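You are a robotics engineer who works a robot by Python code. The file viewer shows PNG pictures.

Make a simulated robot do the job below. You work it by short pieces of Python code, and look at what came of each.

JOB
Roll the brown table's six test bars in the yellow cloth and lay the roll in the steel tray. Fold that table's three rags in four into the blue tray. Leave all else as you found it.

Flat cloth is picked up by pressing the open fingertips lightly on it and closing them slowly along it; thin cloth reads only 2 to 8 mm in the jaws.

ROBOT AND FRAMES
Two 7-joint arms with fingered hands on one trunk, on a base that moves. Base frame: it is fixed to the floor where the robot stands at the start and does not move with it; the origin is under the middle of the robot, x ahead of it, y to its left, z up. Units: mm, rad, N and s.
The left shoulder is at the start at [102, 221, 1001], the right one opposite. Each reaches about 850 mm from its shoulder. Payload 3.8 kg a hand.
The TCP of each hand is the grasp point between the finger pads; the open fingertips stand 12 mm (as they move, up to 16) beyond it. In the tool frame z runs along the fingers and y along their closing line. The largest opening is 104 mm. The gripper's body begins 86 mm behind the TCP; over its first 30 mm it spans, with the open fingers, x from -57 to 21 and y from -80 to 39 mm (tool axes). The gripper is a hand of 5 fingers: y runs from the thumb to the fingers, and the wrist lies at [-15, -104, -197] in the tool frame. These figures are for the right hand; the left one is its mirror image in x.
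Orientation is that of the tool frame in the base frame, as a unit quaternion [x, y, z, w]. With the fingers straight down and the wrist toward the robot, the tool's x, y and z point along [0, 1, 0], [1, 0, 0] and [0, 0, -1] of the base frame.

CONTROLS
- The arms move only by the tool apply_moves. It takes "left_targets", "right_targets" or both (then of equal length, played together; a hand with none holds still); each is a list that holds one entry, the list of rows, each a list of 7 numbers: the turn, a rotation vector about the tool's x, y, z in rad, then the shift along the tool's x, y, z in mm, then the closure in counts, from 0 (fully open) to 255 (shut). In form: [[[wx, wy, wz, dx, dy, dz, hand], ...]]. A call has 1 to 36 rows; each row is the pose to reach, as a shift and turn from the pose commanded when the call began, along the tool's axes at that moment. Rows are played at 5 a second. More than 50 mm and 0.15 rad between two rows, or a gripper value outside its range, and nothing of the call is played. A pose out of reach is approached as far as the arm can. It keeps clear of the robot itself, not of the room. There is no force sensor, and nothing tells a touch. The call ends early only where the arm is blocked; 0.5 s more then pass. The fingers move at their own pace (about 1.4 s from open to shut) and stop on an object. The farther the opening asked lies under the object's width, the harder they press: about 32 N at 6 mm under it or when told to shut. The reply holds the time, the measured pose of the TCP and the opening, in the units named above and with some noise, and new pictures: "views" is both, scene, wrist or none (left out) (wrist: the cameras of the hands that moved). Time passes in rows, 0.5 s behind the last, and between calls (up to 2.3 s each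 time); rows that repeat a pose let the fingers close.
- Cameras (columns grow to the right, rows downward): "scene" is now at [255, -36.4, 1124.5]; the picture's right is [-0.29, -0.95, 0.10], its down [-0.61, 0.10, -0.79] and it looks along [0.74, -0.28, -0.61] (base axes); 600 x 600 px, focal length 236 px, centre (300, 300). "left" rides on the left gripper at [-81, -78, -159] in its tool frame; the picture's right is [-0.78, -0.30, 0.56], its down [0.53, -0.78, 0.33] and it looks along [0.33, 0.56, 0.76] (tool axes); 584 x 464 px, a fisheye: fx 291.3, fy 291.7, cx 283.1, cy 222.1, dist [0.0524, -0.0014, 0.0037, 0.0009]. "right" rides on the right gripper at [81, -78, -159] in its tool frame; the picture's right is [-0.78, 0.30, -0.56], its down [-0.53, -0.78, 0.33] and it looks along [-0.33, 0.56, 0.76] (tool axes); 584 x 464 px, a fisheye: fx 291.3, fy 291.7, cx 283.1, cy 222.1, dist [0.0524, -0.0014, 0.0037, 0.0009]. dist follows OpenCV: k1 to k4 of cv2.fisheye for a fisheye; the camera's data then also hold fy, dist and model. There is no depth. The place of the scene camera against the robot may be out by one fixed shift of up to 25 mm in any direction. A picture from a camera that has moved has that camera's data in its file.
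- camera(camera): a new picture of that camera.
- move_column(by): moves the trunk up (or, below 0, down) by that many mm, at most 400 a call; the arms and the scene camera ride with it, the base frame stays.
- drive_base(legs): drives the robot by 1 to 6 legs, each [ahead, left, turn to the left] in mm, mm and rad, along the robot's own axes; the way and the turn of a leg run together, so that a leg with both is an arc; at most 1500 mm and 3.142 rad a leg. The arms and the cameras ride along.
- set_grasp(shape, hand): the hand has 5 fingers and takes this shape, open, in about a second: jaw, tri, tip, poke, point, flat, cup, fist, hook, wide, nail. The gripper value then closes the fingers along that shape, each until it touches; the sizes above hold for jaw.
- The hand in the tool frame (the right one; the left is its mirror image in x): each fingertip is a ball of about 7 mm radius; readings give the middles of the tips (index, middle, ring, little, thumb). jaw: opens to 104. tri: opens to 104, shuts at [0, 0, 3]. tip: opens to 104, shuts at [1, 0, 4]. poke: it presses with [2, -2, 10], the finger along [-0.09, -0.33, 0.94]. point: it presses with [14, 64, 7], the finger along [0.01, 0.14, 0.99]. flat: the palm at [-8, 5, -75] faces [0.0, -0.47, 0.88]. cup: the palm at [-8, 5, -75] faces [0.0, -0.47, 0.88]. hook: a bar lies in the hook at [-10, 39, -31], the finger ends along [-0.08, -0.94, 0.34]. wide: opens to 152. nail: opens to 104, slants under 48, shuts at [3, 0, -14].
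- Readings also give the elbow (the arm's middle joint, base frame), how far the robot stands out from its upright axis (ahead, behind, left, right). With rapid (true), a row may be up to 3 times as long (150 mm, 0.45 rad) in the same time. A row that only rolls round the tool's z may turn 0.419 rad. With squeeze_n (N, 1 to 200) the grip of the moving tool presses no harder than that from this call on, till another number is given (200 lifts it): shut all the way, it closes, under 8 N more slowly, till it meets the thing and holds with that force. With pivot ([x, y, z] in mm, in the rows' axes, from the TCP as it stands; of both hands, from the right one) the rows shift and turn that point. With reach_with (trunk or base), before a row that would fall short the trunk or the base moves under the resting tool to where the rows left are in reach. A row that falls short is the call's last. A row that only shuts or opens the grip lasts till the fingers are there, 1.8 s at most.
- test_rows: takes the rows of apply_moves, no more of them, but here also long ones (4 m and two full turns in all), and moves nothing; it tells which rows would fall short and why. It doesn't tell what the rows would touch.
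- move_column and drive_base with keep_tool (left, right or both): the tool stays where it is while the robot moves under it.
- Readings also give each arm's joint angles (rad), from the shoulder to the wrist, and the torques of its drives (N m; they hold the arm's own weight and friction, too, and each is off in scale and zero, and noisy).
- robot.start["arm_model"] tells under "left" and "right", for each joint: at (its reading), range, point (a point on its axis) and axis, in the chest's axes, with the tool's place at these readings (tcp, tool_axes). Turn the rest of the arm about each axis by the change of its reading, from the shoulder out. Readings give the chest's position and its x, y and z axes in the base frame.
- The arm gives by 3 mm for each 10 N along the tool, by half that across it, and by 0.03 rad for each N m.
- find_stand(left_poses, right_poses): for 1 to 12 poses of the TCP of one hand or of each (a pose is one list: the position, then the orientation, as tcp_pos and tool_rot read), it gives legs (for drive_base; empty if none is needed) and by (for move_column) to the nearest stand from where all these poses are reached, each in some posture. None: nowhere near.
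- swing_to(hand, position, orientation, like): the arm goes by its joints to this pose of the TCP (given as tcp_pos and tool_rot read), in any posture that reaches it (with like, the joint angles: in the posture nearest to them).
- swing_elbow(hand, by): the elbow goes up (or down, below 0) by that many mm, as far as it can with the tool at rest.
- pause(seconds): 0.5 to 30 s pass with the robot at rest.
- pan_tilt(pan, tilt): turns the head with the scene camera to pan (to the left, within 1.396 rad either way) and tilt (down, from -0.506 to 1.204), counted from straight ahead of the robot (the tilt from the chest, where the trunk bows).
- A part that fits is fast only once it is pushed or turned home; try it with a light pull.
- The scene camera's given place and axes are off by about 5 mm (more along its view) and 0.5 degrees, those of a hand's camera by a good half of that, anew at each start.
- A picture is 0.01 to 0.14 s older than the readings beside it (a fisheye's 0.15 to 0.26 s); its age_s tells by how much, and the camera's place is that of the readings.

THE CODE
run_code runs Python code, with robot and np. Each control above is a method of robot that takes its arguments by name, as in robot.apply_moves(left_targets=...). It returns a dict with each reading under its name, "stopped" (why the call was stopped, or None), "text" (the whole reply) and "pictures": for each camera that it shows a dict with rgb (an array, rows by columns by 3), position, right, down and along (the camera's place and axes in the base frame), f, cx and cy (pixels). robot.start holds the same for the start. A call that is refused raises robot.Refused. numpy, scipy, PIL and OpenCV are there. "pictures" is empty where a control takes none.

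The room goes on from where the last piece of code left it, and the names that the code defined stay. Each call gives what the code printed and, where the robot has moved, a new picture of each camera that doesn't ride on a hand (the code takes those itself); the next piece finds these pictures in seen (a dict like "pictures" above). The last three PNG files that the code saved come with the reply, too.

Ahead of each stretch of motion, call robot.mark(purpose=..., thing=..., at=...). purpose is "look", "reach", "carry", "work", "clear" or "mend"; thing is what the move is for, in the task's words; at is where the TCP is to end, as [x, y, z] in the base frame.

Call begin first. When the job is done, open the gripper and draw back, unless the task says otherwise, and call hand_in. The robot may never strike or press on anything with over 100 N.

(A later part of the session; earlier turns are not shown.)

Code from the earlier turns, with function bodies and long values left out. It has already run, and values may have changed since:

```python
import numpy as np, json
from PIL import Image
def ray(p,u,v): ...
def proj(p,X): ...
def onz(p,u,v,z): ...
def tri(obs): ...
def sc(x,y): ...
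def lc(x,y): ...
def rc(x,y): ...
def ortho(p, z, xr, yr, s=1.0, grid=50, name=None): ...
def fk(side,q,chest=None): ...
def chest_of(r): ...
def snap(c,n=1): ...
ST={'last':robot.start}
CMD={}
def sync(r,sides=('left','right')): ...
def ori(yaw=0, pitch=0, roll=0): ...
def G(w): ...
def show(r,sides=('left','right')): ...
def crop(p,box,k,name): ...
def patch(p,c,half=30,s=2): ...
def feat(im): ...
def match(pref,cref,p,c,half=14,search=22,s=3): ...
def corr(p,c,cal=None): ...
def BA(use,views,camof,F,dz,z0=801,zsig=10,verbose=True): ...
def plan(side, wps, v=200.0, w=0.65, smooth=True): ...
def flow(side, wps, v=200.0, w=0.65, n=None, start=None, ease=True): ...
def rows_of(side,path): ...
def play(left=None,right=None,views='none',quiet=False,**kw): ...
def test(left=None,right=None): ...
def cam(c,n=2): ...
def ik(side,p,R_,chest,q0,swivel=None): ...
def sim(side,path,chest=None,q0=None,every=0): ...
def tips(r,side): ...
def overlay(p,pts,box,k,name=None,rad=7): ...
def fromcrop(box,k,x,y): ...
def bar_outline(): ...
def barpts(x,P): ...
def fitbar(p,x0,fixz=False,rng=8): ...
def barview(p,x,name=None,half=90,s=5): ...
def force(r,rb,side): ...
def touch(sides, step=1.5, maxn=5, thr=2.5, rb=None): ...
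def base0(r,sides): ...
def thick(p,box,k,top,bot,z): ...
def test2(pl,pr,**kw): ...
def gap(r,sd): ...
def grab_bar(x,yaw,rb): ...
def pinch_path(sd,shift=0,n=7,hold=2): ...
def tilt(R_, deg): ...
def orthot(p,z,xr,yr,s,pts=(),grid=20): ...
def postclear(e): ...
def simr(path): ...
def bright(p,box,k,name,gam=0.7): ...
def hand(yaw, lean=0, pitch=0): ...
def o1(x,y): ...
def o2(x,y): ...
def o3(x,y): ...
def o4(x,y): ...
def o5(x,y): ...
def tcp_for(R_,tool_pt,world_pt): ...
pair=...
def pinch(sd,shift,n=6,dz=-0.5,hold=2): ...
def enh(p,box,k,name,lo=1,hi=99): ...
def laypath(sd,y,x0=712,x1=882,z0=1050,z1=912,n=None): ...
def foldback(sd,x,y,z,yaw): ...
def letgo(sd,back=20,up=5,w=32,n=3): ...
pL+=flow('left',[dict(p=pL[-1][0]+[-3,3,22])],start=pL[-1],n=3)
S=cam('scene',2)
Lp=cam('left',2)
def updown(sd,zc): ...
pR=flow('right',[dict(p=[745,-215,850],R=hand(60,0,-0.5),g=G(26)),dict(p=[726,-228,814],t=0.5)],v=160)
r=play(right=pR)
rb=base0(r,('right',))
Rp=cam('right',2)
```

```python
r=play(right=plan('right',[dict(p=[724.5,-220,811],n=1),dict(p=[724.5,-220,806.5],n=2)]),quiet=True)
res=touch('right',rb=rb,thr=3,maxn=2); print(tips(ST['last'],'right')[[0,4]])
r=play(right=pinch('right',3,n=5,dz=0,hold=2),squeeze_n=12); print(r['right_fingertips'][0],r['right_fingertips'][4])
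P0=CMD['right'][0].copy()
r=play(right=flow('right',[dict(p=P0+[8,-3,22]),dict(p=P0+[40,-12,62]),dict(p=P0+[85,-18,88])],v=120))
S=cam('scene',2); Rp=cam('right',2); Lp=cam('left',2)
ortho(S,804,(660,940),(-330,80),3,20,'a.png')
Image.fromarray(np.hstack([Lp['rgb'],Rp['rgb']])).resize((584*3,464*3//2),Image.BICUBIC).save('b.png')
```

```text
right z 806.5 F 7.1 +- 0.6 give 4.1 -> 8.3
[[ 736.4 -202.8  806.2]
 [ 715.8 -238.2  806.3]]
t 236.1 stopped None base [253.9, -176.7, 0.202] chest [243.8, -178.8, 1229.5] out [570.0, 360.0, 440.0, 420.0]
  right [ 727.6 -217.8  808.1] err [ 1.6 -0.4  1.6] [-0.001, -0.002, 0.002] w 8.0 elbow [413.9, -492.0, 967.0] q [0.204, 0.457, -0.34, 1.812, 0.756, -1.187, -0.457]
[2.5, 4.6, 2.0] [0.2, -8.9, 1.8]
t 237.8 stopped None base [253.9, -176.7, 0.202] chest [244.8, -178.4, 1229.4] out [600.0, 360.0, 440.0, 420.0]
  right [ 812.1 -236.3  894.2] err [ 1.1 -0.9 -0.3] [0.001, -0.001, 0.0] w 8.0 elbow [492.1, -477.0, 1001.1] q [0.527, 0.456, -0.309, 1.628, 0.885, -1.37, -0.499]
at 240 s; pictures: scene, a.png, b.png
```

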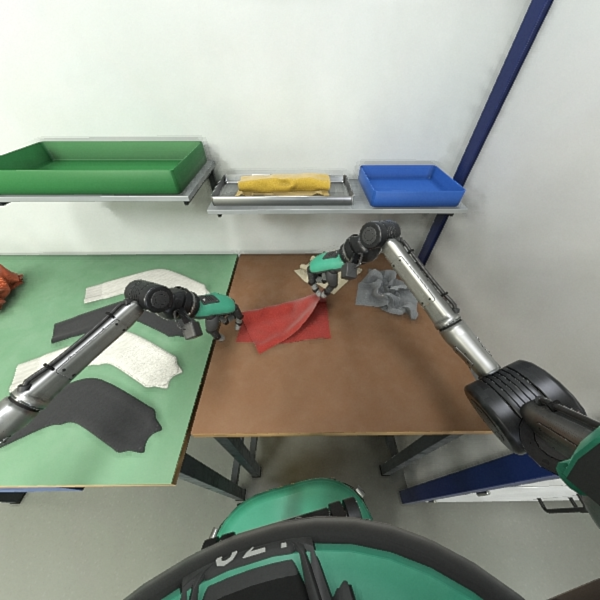

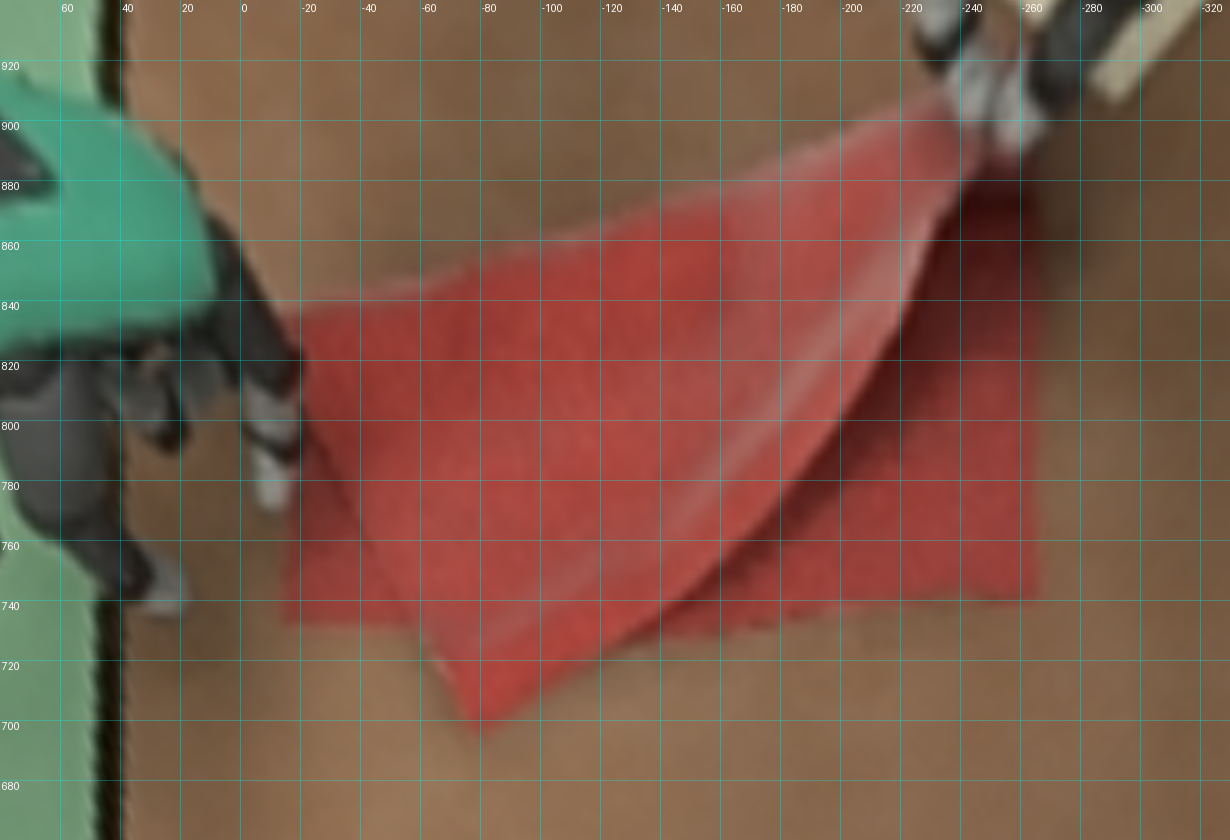

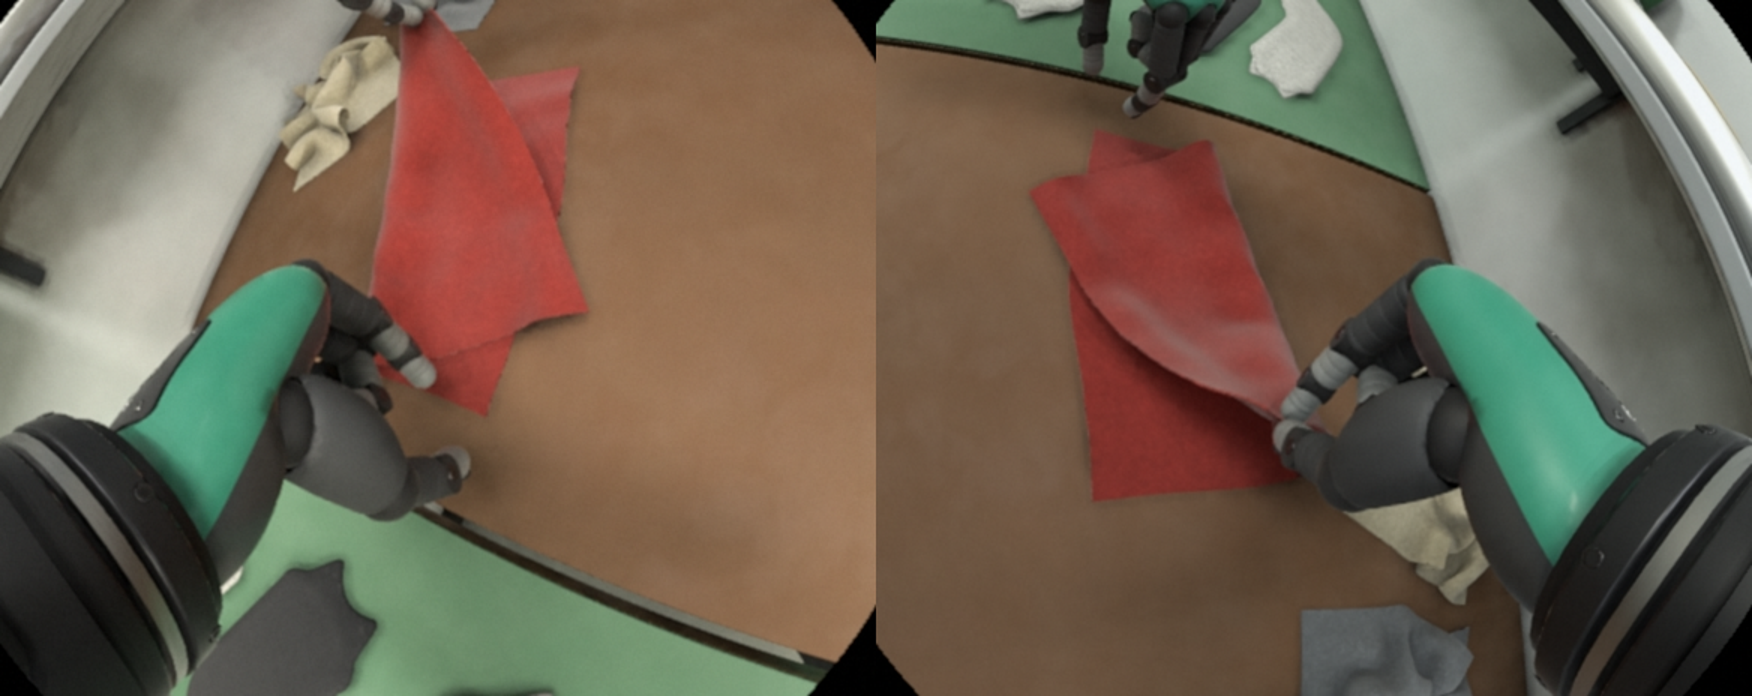

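```python
c1=onz(Lp,589/1.5,313/1.5,801); c2=onz(Rp,(1031-876)/1.5,190/1.5,801); print(c1,c2)
print('bottom L',onz(Lp,486/1.5,416/1.5,801),onz(Rp,(1097-876)/1.5,130/1.5,801),'bottom R',onz(Rp,(1094-876)/1.5,501/1.5,801),onz(Lp,578/1.5,68/1.5,801))
def cornerpose(sd,c,yaw,w=26,inset=3,z=816):
    d=np.array([np.cos(np.radians(yaw)),np.sin(np.radians(yaw)),0]); p=np.array([c[0],c[1],z])+d*(inset+w/2+7)
    return p
pc=cornerpose('left',c1,-22,z=817); print(pc)
robot.mark(purpose='mend',thing='red rag',at=[pc[0],pc[1],808])
pL=flow('left',[dict(p=pc+[0,8,20],R=hand(-22,0,-0.5),g=G(26)),dict(p=pc,t=0.4)],v=150); sim('left',pL)
r=play(left=pL); rb=base0(r,('left',)); print(tips(r,'left')[[0,4]])
Lp=cam('left',2)
Image.fromarray(orthot(Lp,801,(660,780),(-150,-10),6,tips(r,'left')[[0,4]],10)).save('a.png')
```

```text
[691.9 -72.4 801. ] [692.2 -74.9 801. ]
bottom L [729.5  -8.9 801. ] [730.2  -9.9 801. ] bottom R [ 739.3 -265.4  801. ] [ 737.7 -255.6  801. ]
[713.3 -81.  817. ]
left end elbow [363.1 171.5 992.1] wrist [ 623.6  -28.7 1015.1] q [0.56, 0.42, -0.91, 1.74, 0.43, -1.11, 0.36] worst 0.1 min-y elbow [363.1 171.5 992.1]
t 241.5 stopped None base [253.9, -176.7, 0.202] chest [244.5, -178.5, 1228.9] out [600.0, 360.0, 390.0, 420.0]
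  left [714.7 -80.  815.7] err [ 1.4  1.  -1.3] [0.002, 0.002, -0.001] w 24.9 elbow [364.0, 172.0, 993.1] q [0.564, 0.424, -0.918, 1.738, 0.433, -1.108, 0.365]
[[733.  -87.7 811. ]
 [695.4 -71.9 813.3]]
at 242 s; pictures: scene, a.png
```

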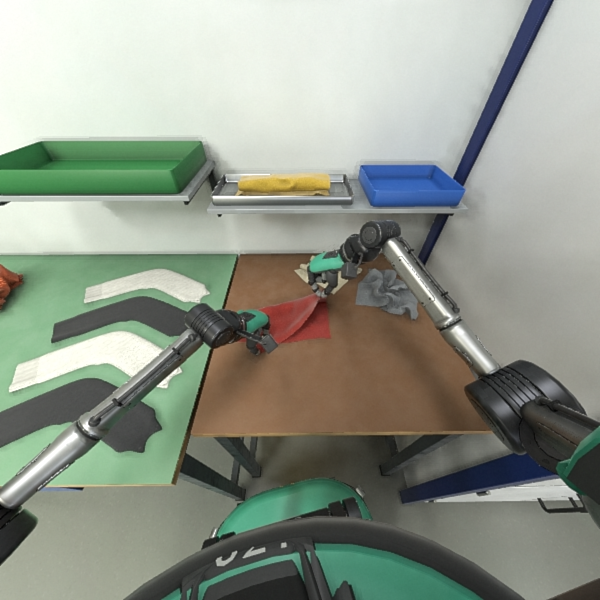

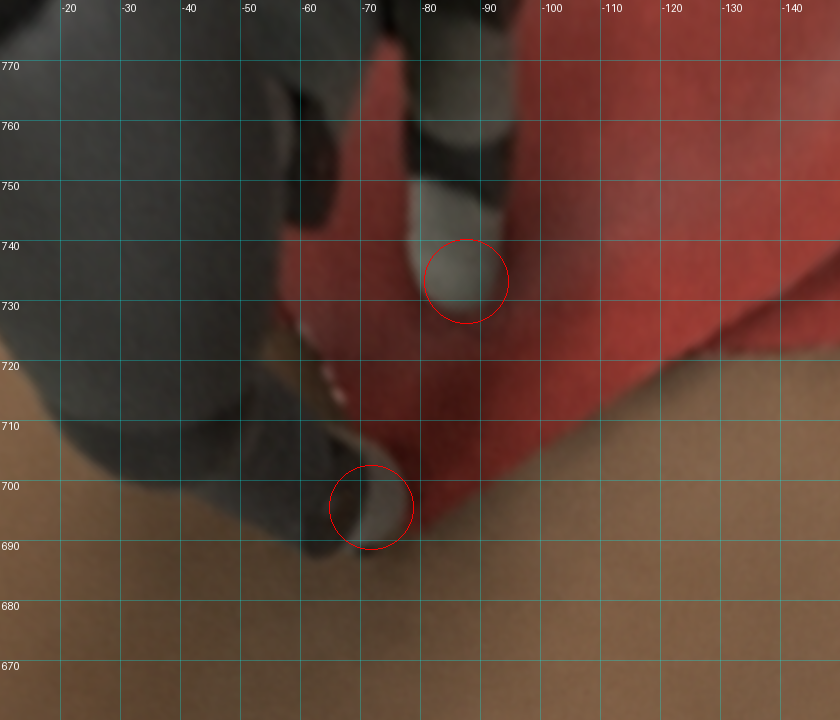

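```python
r=play(left=plan('left',[dict(p=[707,-84,812.5],g=G(22),n=1),dict(p=[707,-84,809],n=2)]),quiet=True)
res=touch('left',rb=rb,thr=3,maxn=2); print(tips(ST['last'],'left')[[0,4]])
r=play(left=pinch('left',0,n=5,dz=-0.5,hold=2),squeeze_n=12); print(r['left_fingertips'][0],r['left_fingertips'][4])
P0L=CMD['left'][0].copy(); print(P0,P0L)
pL=flow('left',[dict(p=P0L+[15,10,28]),dict(p=[770,-38,880],R=hand(-35,0)),dict(p=[815,-24,905],R=hand(-42,0))],v=120)
pR=flow('right',[dict(p=[828,-246,905],R=hand(48,0))],n=len(pL))
print([round(np.linalg.norm(a[0]-b[0])) for a,b in zip(pL,pR)])
r=play(pL,pR)
S=cam('scene',2); Rp=cam('right',2); Lp=cam('left',2)
ortho(S,802,(660,940),(-330,80),3,20,'a.png')
Image.fromarray(np.hstack([Lp['rgb'],Rp['rgb']])).resize((584*3,464*3//2),Image.BICUBIC).save('b.png')
```

```text
left z 809.0 F 5.1 +- 0.6 give 3.5 -> 6.3
[[722.9 -89.9 808.1]
 [690.5 -76.5 808.9]]
t 245.0 stopped None base [253.9, -176.7, 0.202] chest [244.2, -178.6, 1229.2] out [600.0, 360.0, 400.0, 420.0]
  left [708.2 -83.5 810. ] err [1.2 0.5 1.5] [-0.003, 0.002, 0.0] w 8.4 elbow [359.1, 171.9, 990.0] q [0.545, 0.428, -0.925, 1.749, 0.412, -1.096, 0.377]
[-2.2, 5.2, 1.8] [0.1, -5.1, 0.8]
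[ 726.  -217.4  806.5] [707.  -84.  808.5]
[198, 198, 202, 209, 214, 218, 222]
t 247.6 stopped None base [253.9, -176.7, 0.202] chest [244.3, -178.7, 1229.7] out [640.0, 360.0, 380.0, 410.0]
  left [816.  -24.  904.9] err [ 1.   0.  -0.1] [0.002, 0.001, 0.002] w 0.0 elbow [443.0, 173.0, 1058.9] q [0.923, 0.365, -0.819, 1.333, 1.009, -1.152, -0.328]
  right [ 828.7 -246.5  904.3] err [ 0.7 -0.5 -0.7] [0.002, -0.001, -0.001] w 8.2 elbow [490.1, -472.1, 997.9] q [0.515, 0.433, -0.271, 1.658, 0.75, -1.354, -0.311]
at 248 s; pictures: scene, a.png, b.png
```

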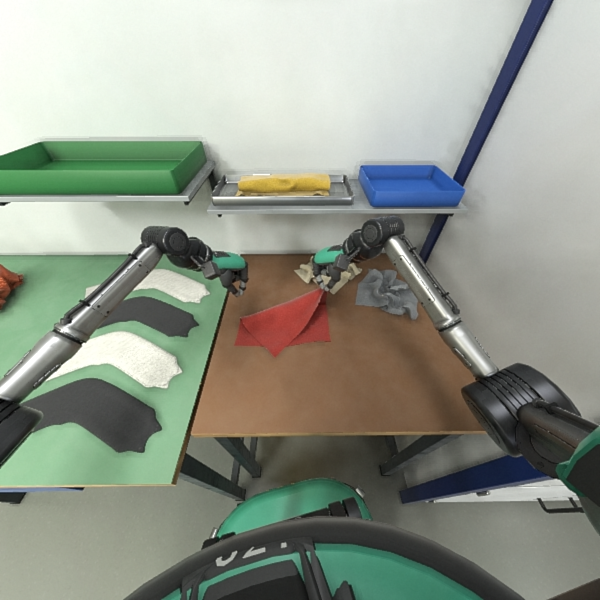

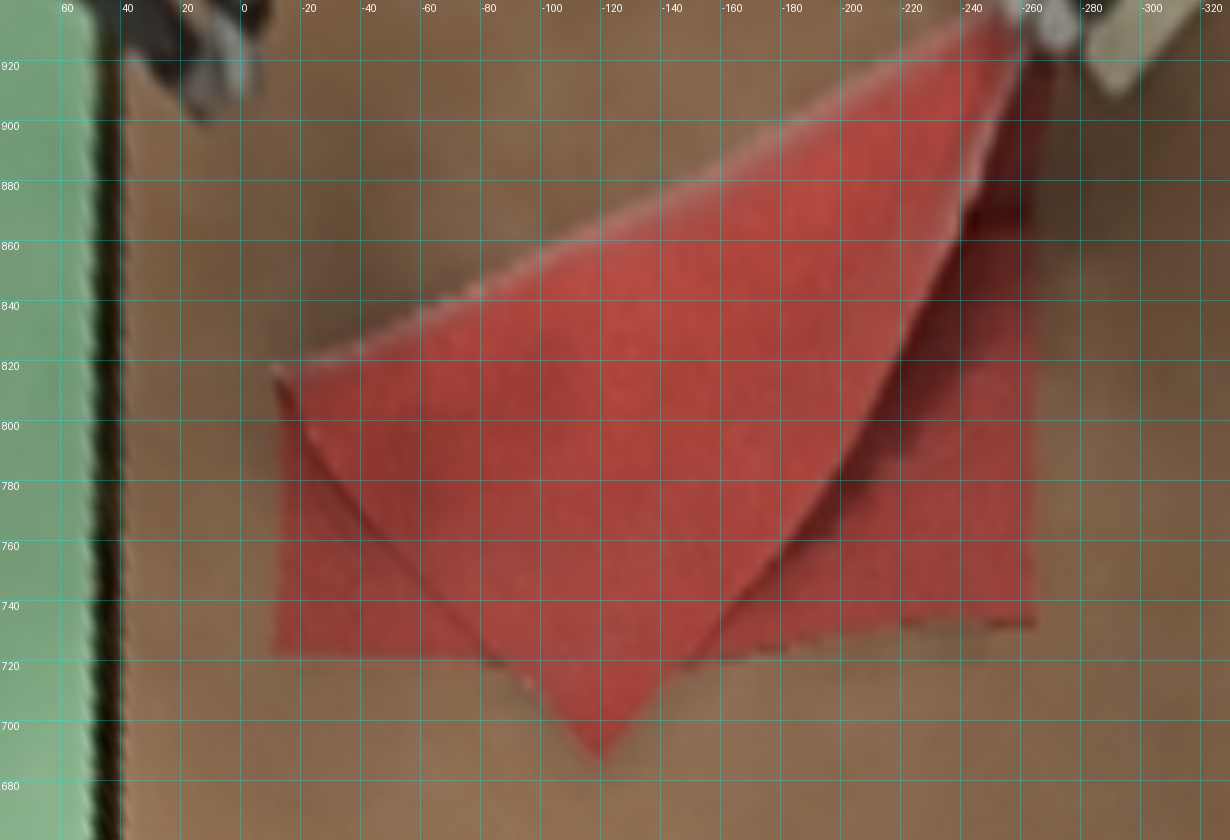

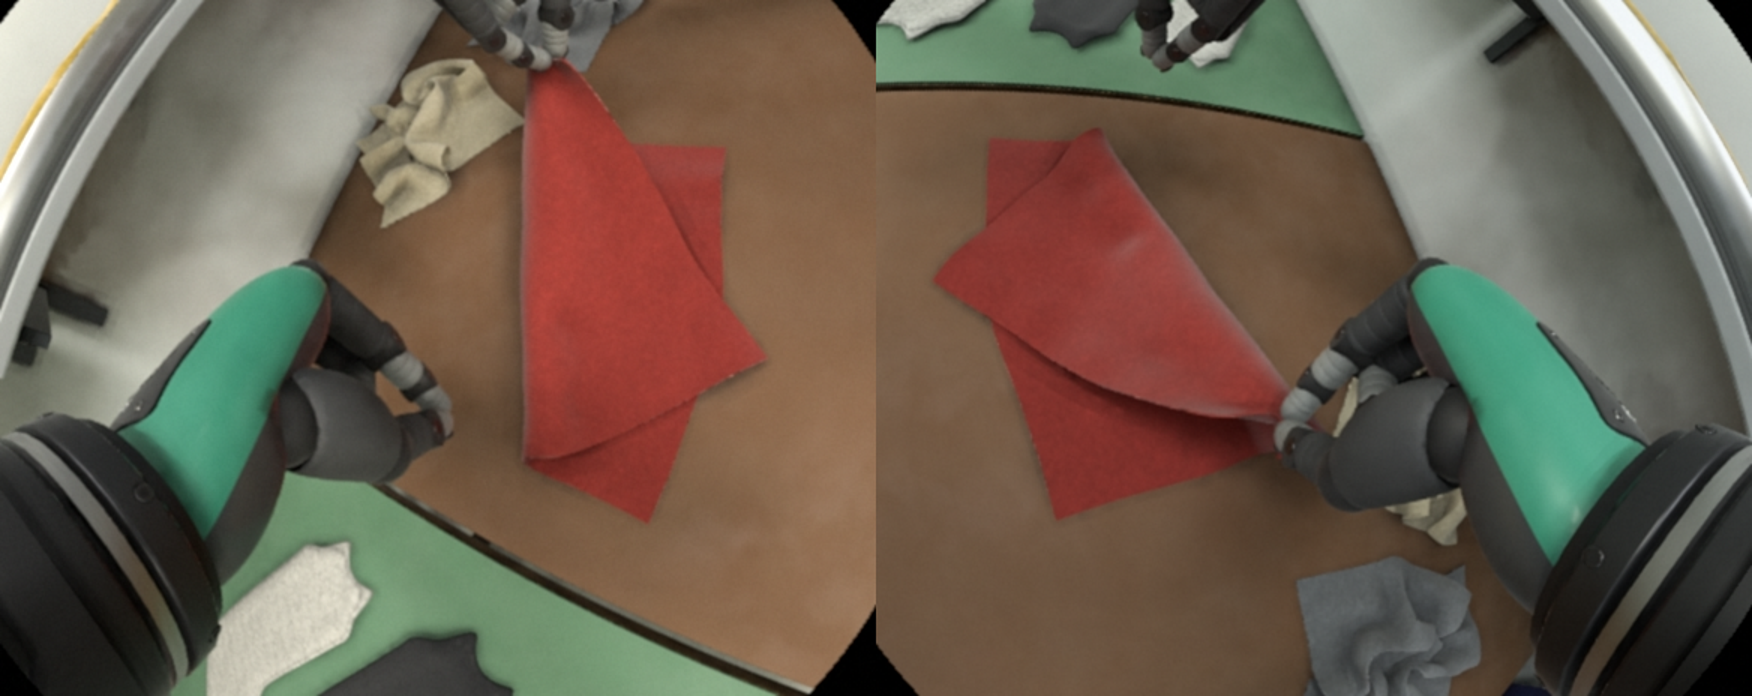

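```python
c1=onz(Lp,767/1.5,357/1.5,801); c2=onz(Rp,(934-876)/1.5,279/1.5,801); print(c1,c2)
pc=cornerpose('left',(c1+c2)/2,-5,w=33,inset=6,z=817); print(pc)
robot.mark(purpose='mend',thing='red rag',at=[pc[0],pc[1],808])
pL=flow('left',[dict(p=pc+[5,25,40],R=hand(-12,0,-0.5),g=G(33)),dict(p=pc,R=hand(-5,0,-0.5),t=0.5)],v=180); sim('left',pL)
print('left cam',pc+hand(-5,0).apply([-81,-78,-159]),'right cam',CMD['right'][0]+CMD['right'][1].apply([81,-78,-159]))
r=play(left=pL); rb=base0(r,('left',)); print(tips(r,'left')[[0,4]])
Lp=cam('left',2); Rp=cam('right',2)
Image.fromarray(np.hstack([orthot(Lp,801,(660,780),(-190,-50),5,tips(r,'left')[[0,4]],10),orthot(Rp,801,(660,780),(-190,-50),5,tips(r,'left')[[0,4]],10)])).save('a.png')
```

```text
[ 683.4 -113.9  801. ] [ 681.4 -115.9  801. ]
[ 711.8 -117.5  817. ]
left end elbow [374.7 133.7 982.3] wrist [ 610.7  -93.6 1015.1] q [0.56, 0.29, -0.99, 1.72, 0.15, -1.27, 0.76] worst 0.0 min-y elbow [374.7 133.7 982.3]
left cam [ 627.  -191.4  976. ] right cam [ 715.6 -249.8 1064. ]
t 249.7 stopped None base [253.9, -176.8, 0.202] chest [244.4, -178.7, 1229.7] out [600.0, 360.0, 350.0, 410.0]
  left [ 713.1 -117.3  816.8] err [ 1.3  0.2 -0.2] [-0.0, -0.0, 0.003] w 33.1 elbow [372.9, 130.9, 980.0] q [0.548, 0.279, -0.976, 1.719, 0.14, -1.269, 0.737]
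[[ 736.4 -120.4  812.2]
 [ 689.3 -114.4  813. ]]
at 250 s; pictures: scene, a.png
```

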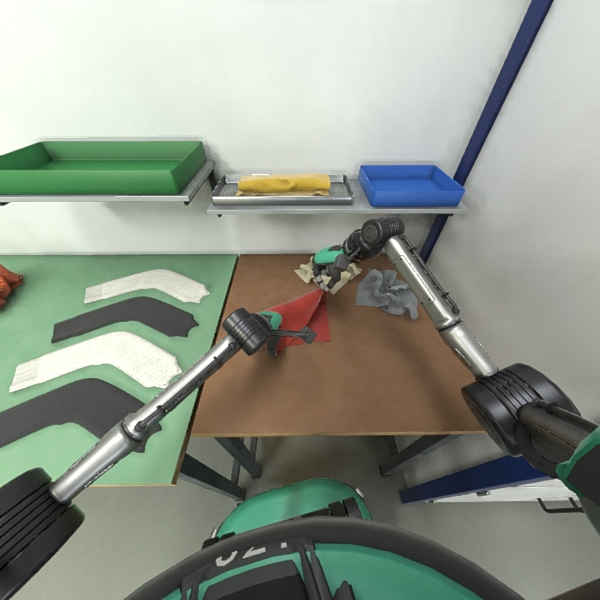

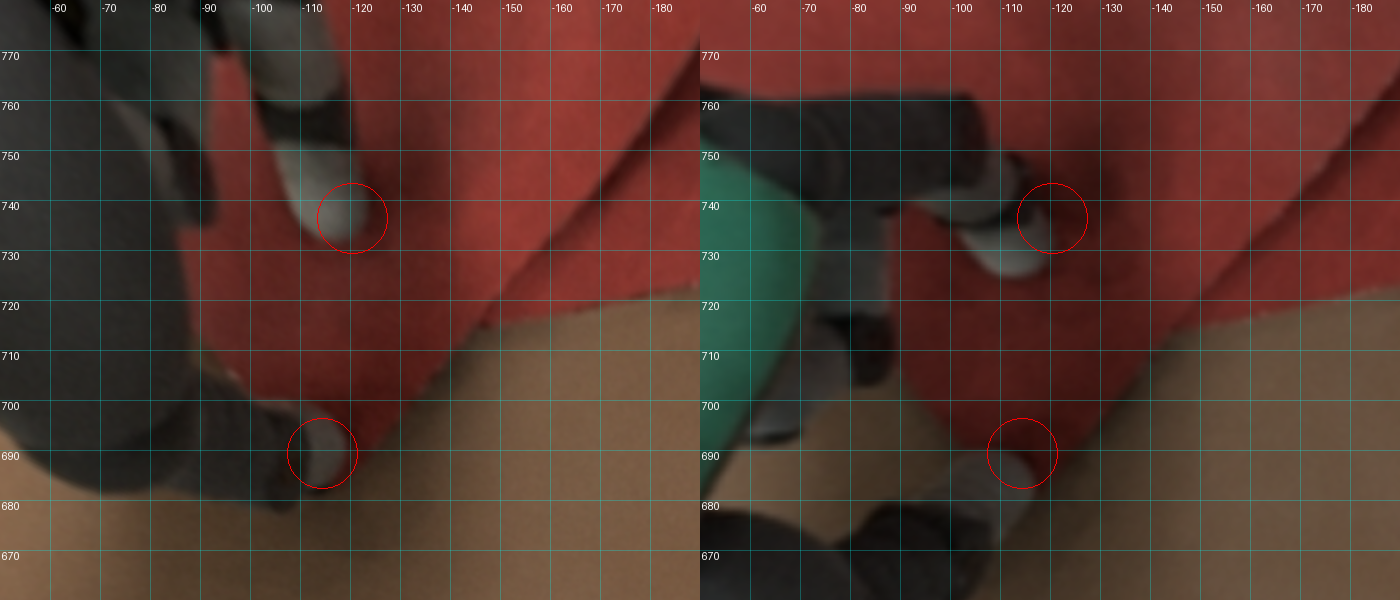

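```python
def held(r,sd):
    f=np.array(r[sd+'_fingertips']); return round(float(f[0,1]-f[4,1]),1)
r=play(left=plan('left',[dict(p=[711.5,-119,809.5],n=2)]),quiet=True)
res=touch('left',rb=rb,thr=3.5,maxn=2); print(tips(ST['last'],'left')[[0,4]])
r=play(left=pinch('left',-4,n=7,dz=-1,hold=2),squeeze_n=12); print(r['left_fingertips'][0],r['left_fingertips'][4],held(r,'left'))
P0L=CMD['left'][0].copy()
Lp=cam('left',2); Rp=cam('right',2)
pair(Lp,Rp,'b.png',(220,200,380,360),(0,110,160,270),5)
```

```text
left z 809.5 F 6.7 +- 0.6 give 2.6 -> 7.1
[[ 736.4 -121.3  807.5]
 [ 689.4 -115.3  807.9]]
t 252.6 stopped None base [253.9, -176.7, 0.202] chest [244.2, -178.7, 1229.4] out [600.0, 360.0, 350.0, 410.0]
  left [ 710.  -118.5  810.6] err [2.5 0.2 2.1] [-0.005, -0.002, 0.005] w 8.2 elbow [371.1, 132.9, 980.1] q [0.545, 0.288, -0.995, 1.717, 0.131, -1.25, 0.756]
[-2.3, 5.1, 1.5] [0.3, -3.9, 1.4] 9.0
at 253 s; pictures: scene, b.png
```

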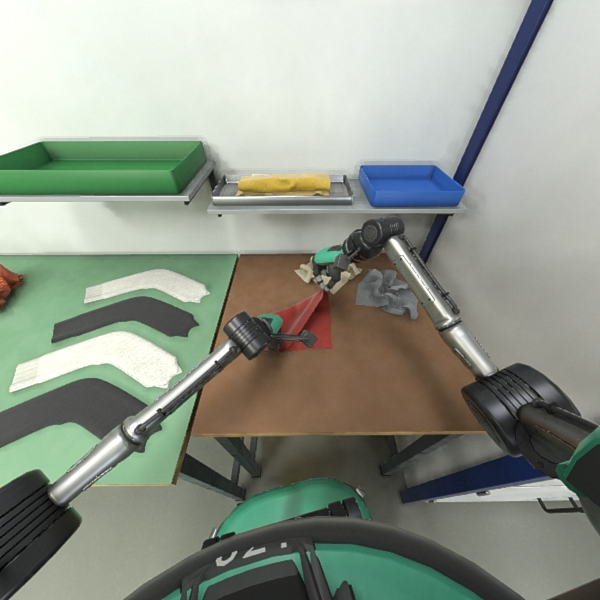

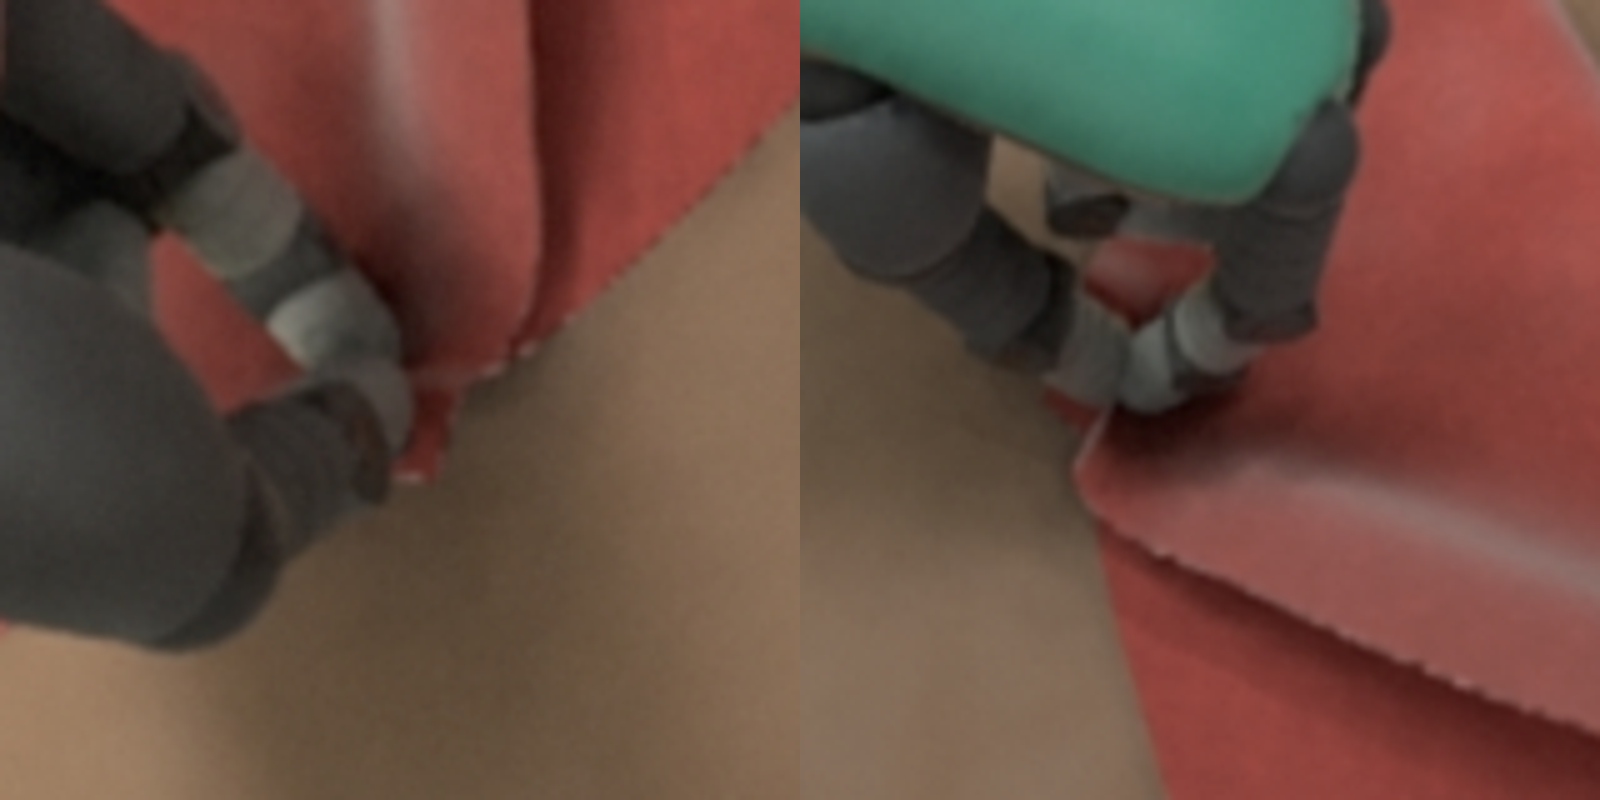

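```python
r=play(left=plan('left',[dict(p=P0L+[0,0,8],n=2),dict(p=P0L+[3,6,22],n=2)])); print(held(r,'left'))
Lp=cam('left',2); Rp=cam('right',2); S=cam('scene',2)
pair(Lp,Rp,'b.png',(200,180,400,380),(0,90,200,290),4)
ortho(S,802,(660,940),(-330,80),3,20,'a.png')
```

```text
t 253.9 stopped None base [253.9, -176.8, 0.202] chest [244.5, -178.8, 1229.4] out [600.0, 360.0, 350.0, 410.0]
  left [ 711.5 -112.   829.9] err [ 1.   0.7 -0.6] [-0.0, -0.0, 0.003] w 0.0 elbow [373.9, 137.8, 983.0] q [0.56, 0.302, -0.97, 1.761, 0.164, -1.3, 0.735]
10.2
at 255 s; pictures: scene, b.png, a.png
```

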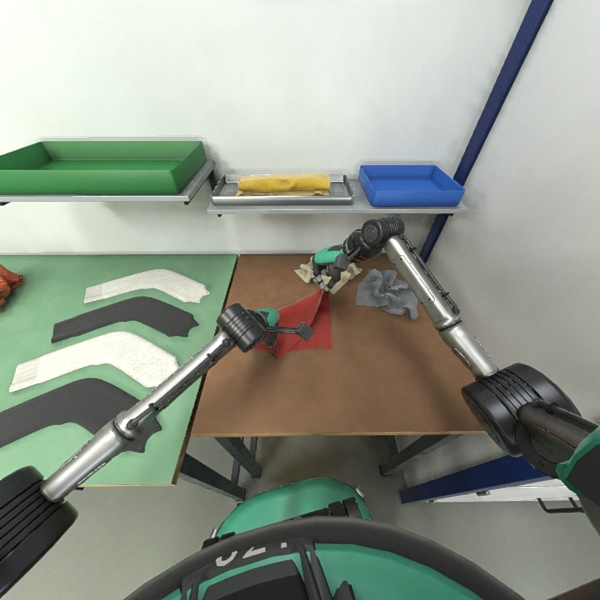

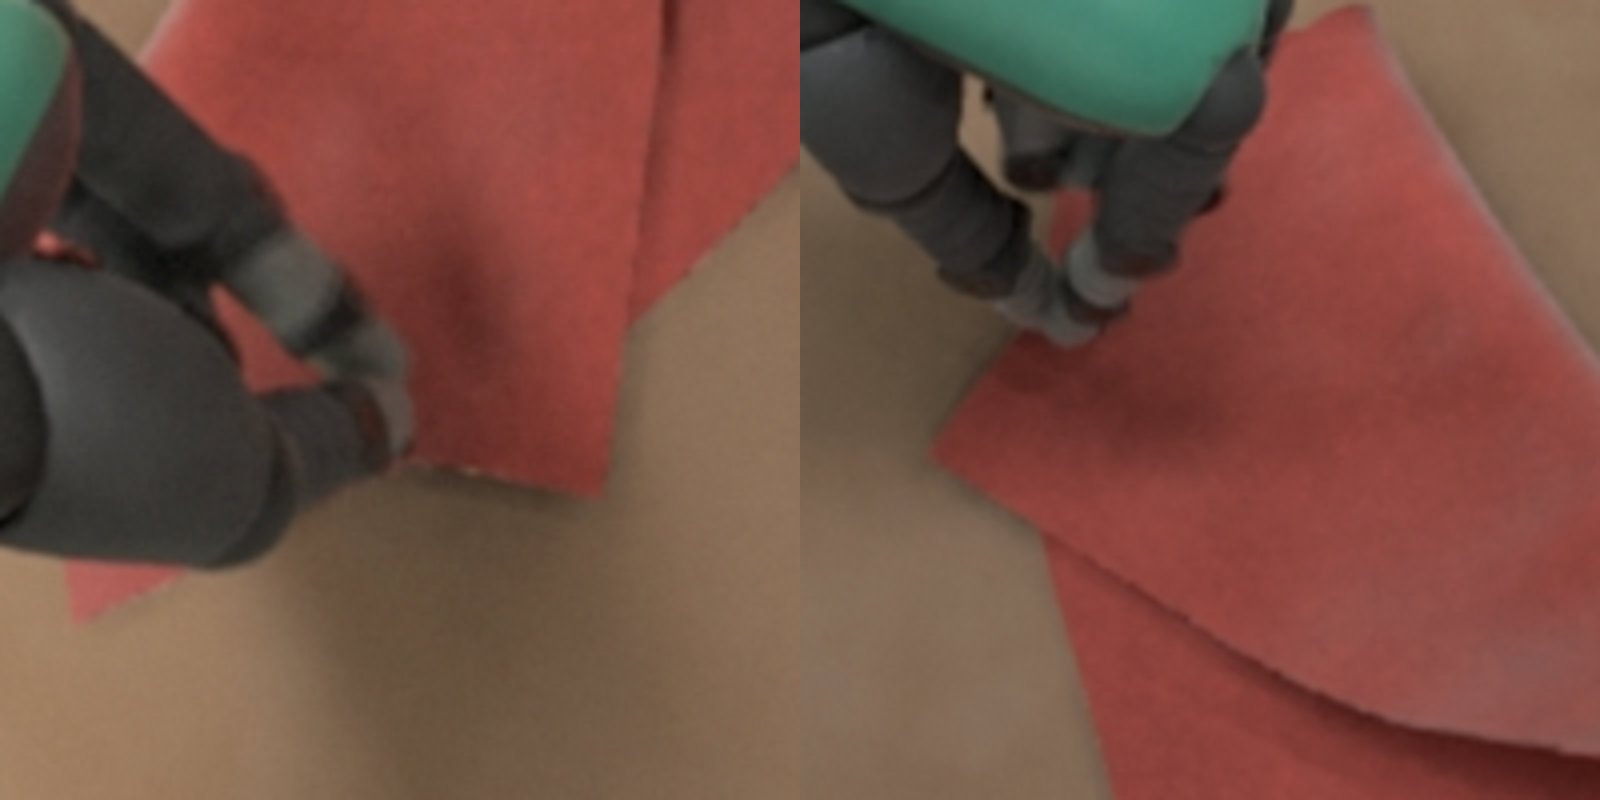

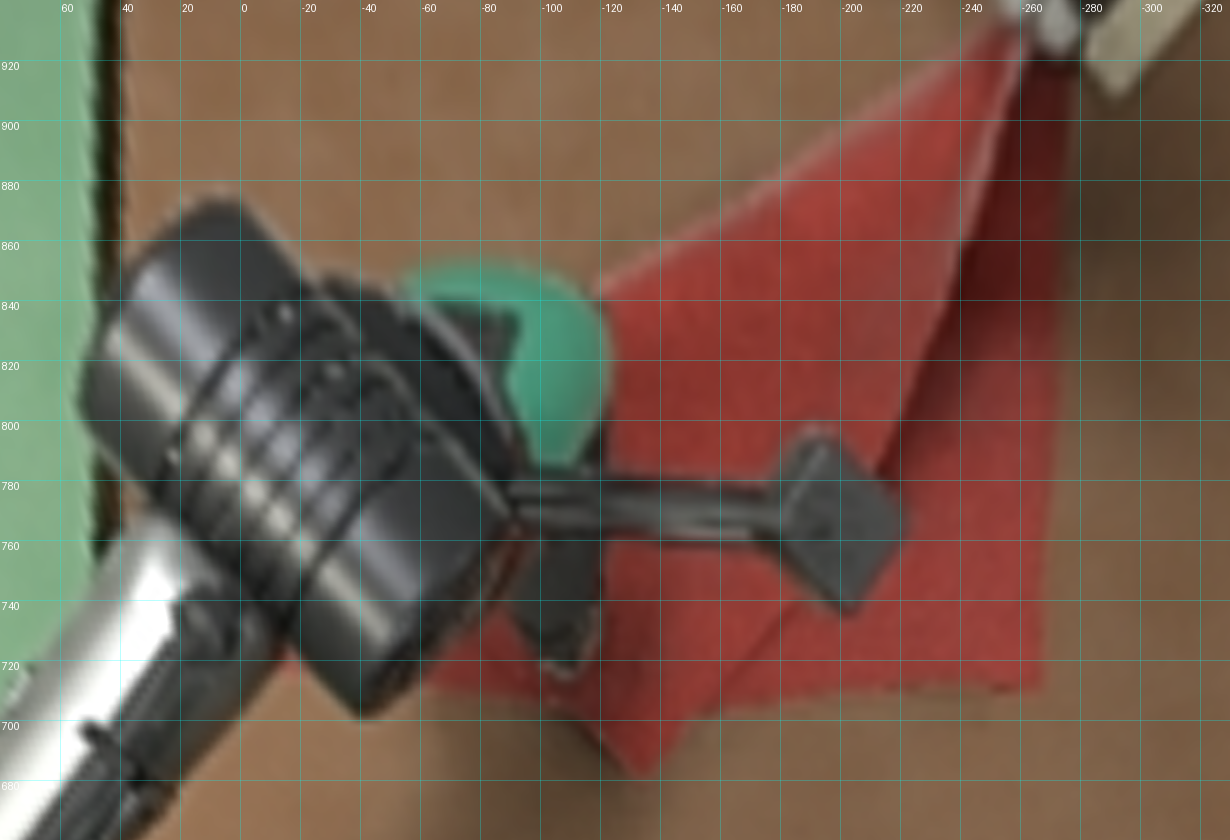

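```python
c1=onz(Lp,200+602/4,180+497/4,801); c2=onz(Rp,(930-800)/4,90+455/4,801); print(c1,c2,'bottom edge',onz(Lp,200+628/4,180+330/4,801),onz(Rp,(1043-800)/4,90+535/4,801))
c=(c1+c2)/2; th=np.array([c[0]+7,c[1],808.]); TH=[0,-27,3.8]
Ra=hand(-5,0,8); Rb=hand(-5,0,0)
robot.mark(purpose='mend',thing='red rag',at=[690,-122,808])
pL=flow('left',[dict(p=tcp_for(Ra,TH,th+[0,0,10]),R=Ra,g=G(40),t=0.7),dict(p=tcp_for(Ra,TH,th+[0,0,5]),t=0.3)])
r=play(left=pL); rb=base0(r,('left',)); print(tips(r,'left')[[0,4]],r['left_fingertips'][0],r['left_fingertips'][4],th)
r=play(left=plan('left',[dict(p=tcp_for(Ra,TH,th+[0,0,-1.5]),n=2)]),quiet=True)
res=touch('left',rb=rb,thr=2,maxn=2); print(tips(ST['last'],'left')[[0,4]])
th1=CMD['left'][0]+Ra.apply(TH)+[-32,6,0]
pL=plan('left',[dict(p=tcp_for(Ra,TH,th1),n=4)]); pR=plan('right',[dict(p=[812,-243,895],n=4)])
r=play(pL,pR); print(tips(r,'left')[[0,4]])
Lp=cam('left',2); Rp=cam('right',2)
Image.fromarray(np.hstack([orthot(Lp,801,(630,750),(-190,-50),5,tips(r,'left')[[0,4]],10),orthot(Rp,801,(630,750),(-190,-50),5,tips(r,'left')[[0,4]],10)])).save('a.png')
```

```text
[ 676.6 -133.2  801. ] [ 675.3 -132.2  801. ] bottom edge [ 698.8 -152.   801. ] [ 699.2 -153.5  801. ]
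t 256.3 stopped None base [253.9, -176.7, 0.202] chest [244.6, -178.8, 1229.4] out [600.0, 360.0, 350.0, 410.0]
  left [ 709.9 -134.8  820.1] err [ 0.8  0.2 -0.4] [-0.0, 0.005, -0.002] w 39.0 elbow [357.1, 131.2, 971.8] q [0.492, 0.293, -1.033, 1.778, -0.051, -1.187, 0.846]
[[ 737.  -136.8  819.7]
 [ 682.6 -132.3  813.1]] [0.3, 26.8, 4.2] [0.2, -28.1, 3.1] [ 682.9 -132.7  808. ]
   left z 814.0 F 2.4 +- 0.5 give 2.1 -> 3.0
[[ 737.4 -136.5  815.3]
 [ 683.  -132.   808.7]]
t 258.3 stopped None base [253.9, -176.7, 0.202] chest [244.1, -178.7, 1229.7] out [590.0, 360.0, 370.0, 410.0]
  left [ 678.3 -128.5  815.4] err [1.2 0.5 1.4] [-0.002, 0.003, -0.002] w 39.9 elbow [336.0, 146.8, 969.1] q [0.433, 0.363, -1.056, 1.881, -0.089, -1.203, 0.887]
  right [ 812.6 -244.   894. ] err [ 0.6 -1.  -1. ] [-0.0, -0.0, -0.001] w 6.3 elbow [477.1, -477.0, 991.1] q [0.457, 0.44, -0.272, 1.714, 0.737, -1.34, -0.291]
[[ 705.4 -130.5  815. ]
 [ 652.4 -126.5  808.8]]
at 258 s; pictures: scene, a.png
```

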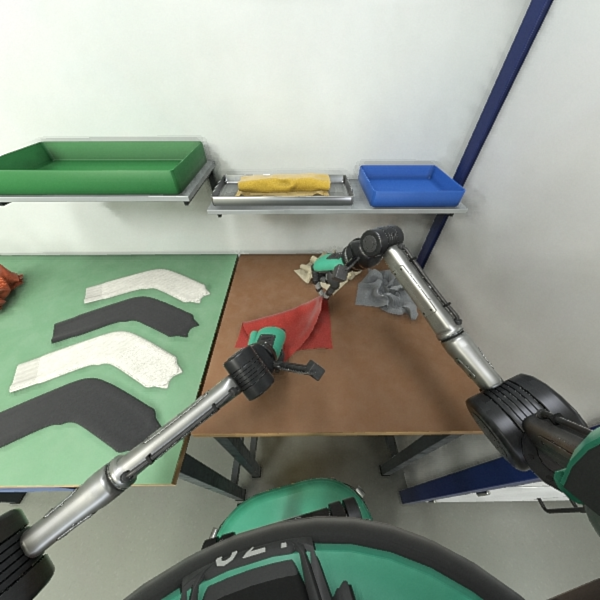

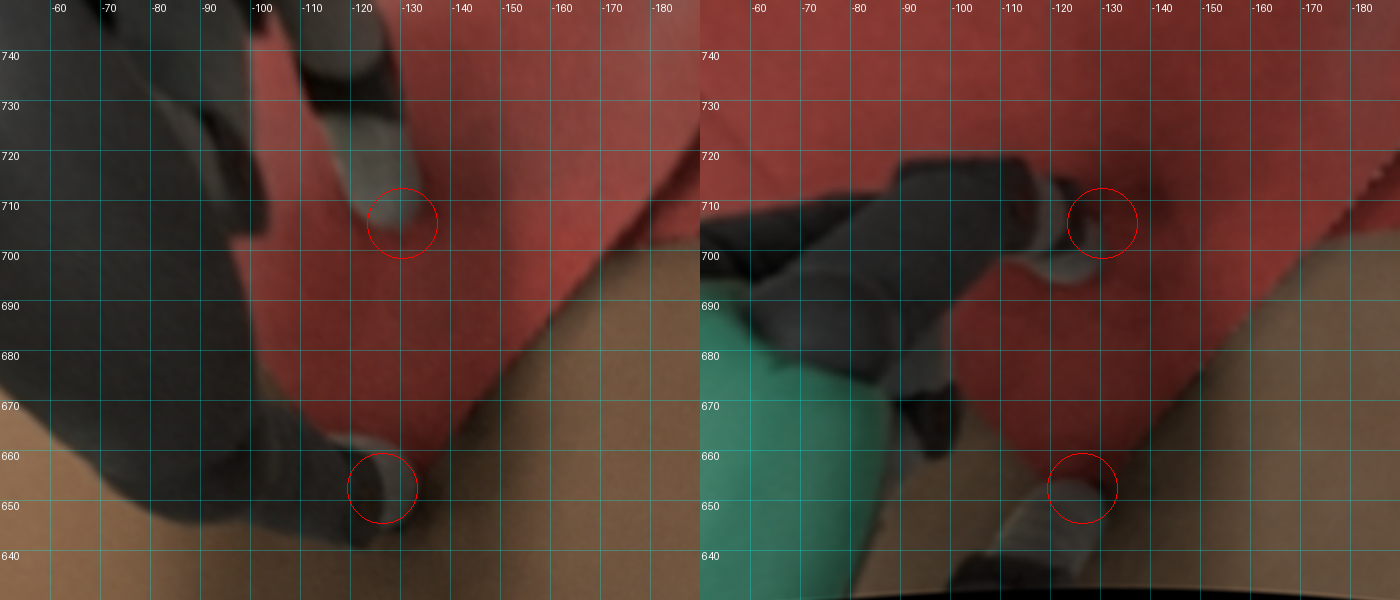

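```python
th2=th1+[-6,0,-0.5]
pL=[(tcp_for(hand(-5,0,a),TH,th1+(th2-th1)*t),hand(-5,0,a),G(40)) for a,t in((4,0.7),(0,1))]
print(pL[-1][0])
r=play(left=pL); print(tips(r,'left')[[0,4]],force(r,rb,'left'))
r=play(left=pinch('left',17,n=8,dz=-1.5,hold=2),squeeze_n=12); print(r['left_fingertips'][0],r['left_fingertips'][4],held(r,'left'))
P0L=CMD['left'][0].copy()
Lp=cam('left',2); Rp=cam('right',2)
pair(Lp,Rp,'b.png',(220,200,380,360),(0,110,160,270),5)
```

```text
[ 671.8 -129.   809.8]
t 259.2 stopped None base [253.9, -176.8, 0.202] chest [244.4, -179.0, 1229.7] out [590.0, 360.0, 360.0, 410.0]
  left [ 674.1 -128.5  811.8] err [2.3 0.5 2. ] [-0.004, -0.001, -0.001] w 41.6 elbow [350.1, 137.9, 972.0] q [0.473, 0.321, -1.025, 1.838, 0.059, -1.3, 0.813]
[[ 700.8 -130.5  807.7]
 [ 643.2 -126.8  808. ]] (8.866286710583973, 0.5974503657887464)
t 261.5 stopped None base [253.9, -176.7, 0.202] chest [243.6, -178.8, 1229.6] out [590.0, 360.0, 350.0, 410.0]
  left [ 689.6 -130.1  809.6] err [0.8 0.4 1.3] [-0.002, -0.004, -0.004] w 9.5 elbow [359.9, 131.0, 973.9] q [0.501, 0.29, -1.016, 1.773, 0.077, -1.279, 0.796]
[-2.9, 3.5, 0.8] [-0.9, -5.7, 1.6] 9.2
at 262 s; pictures: scene, b.png
```

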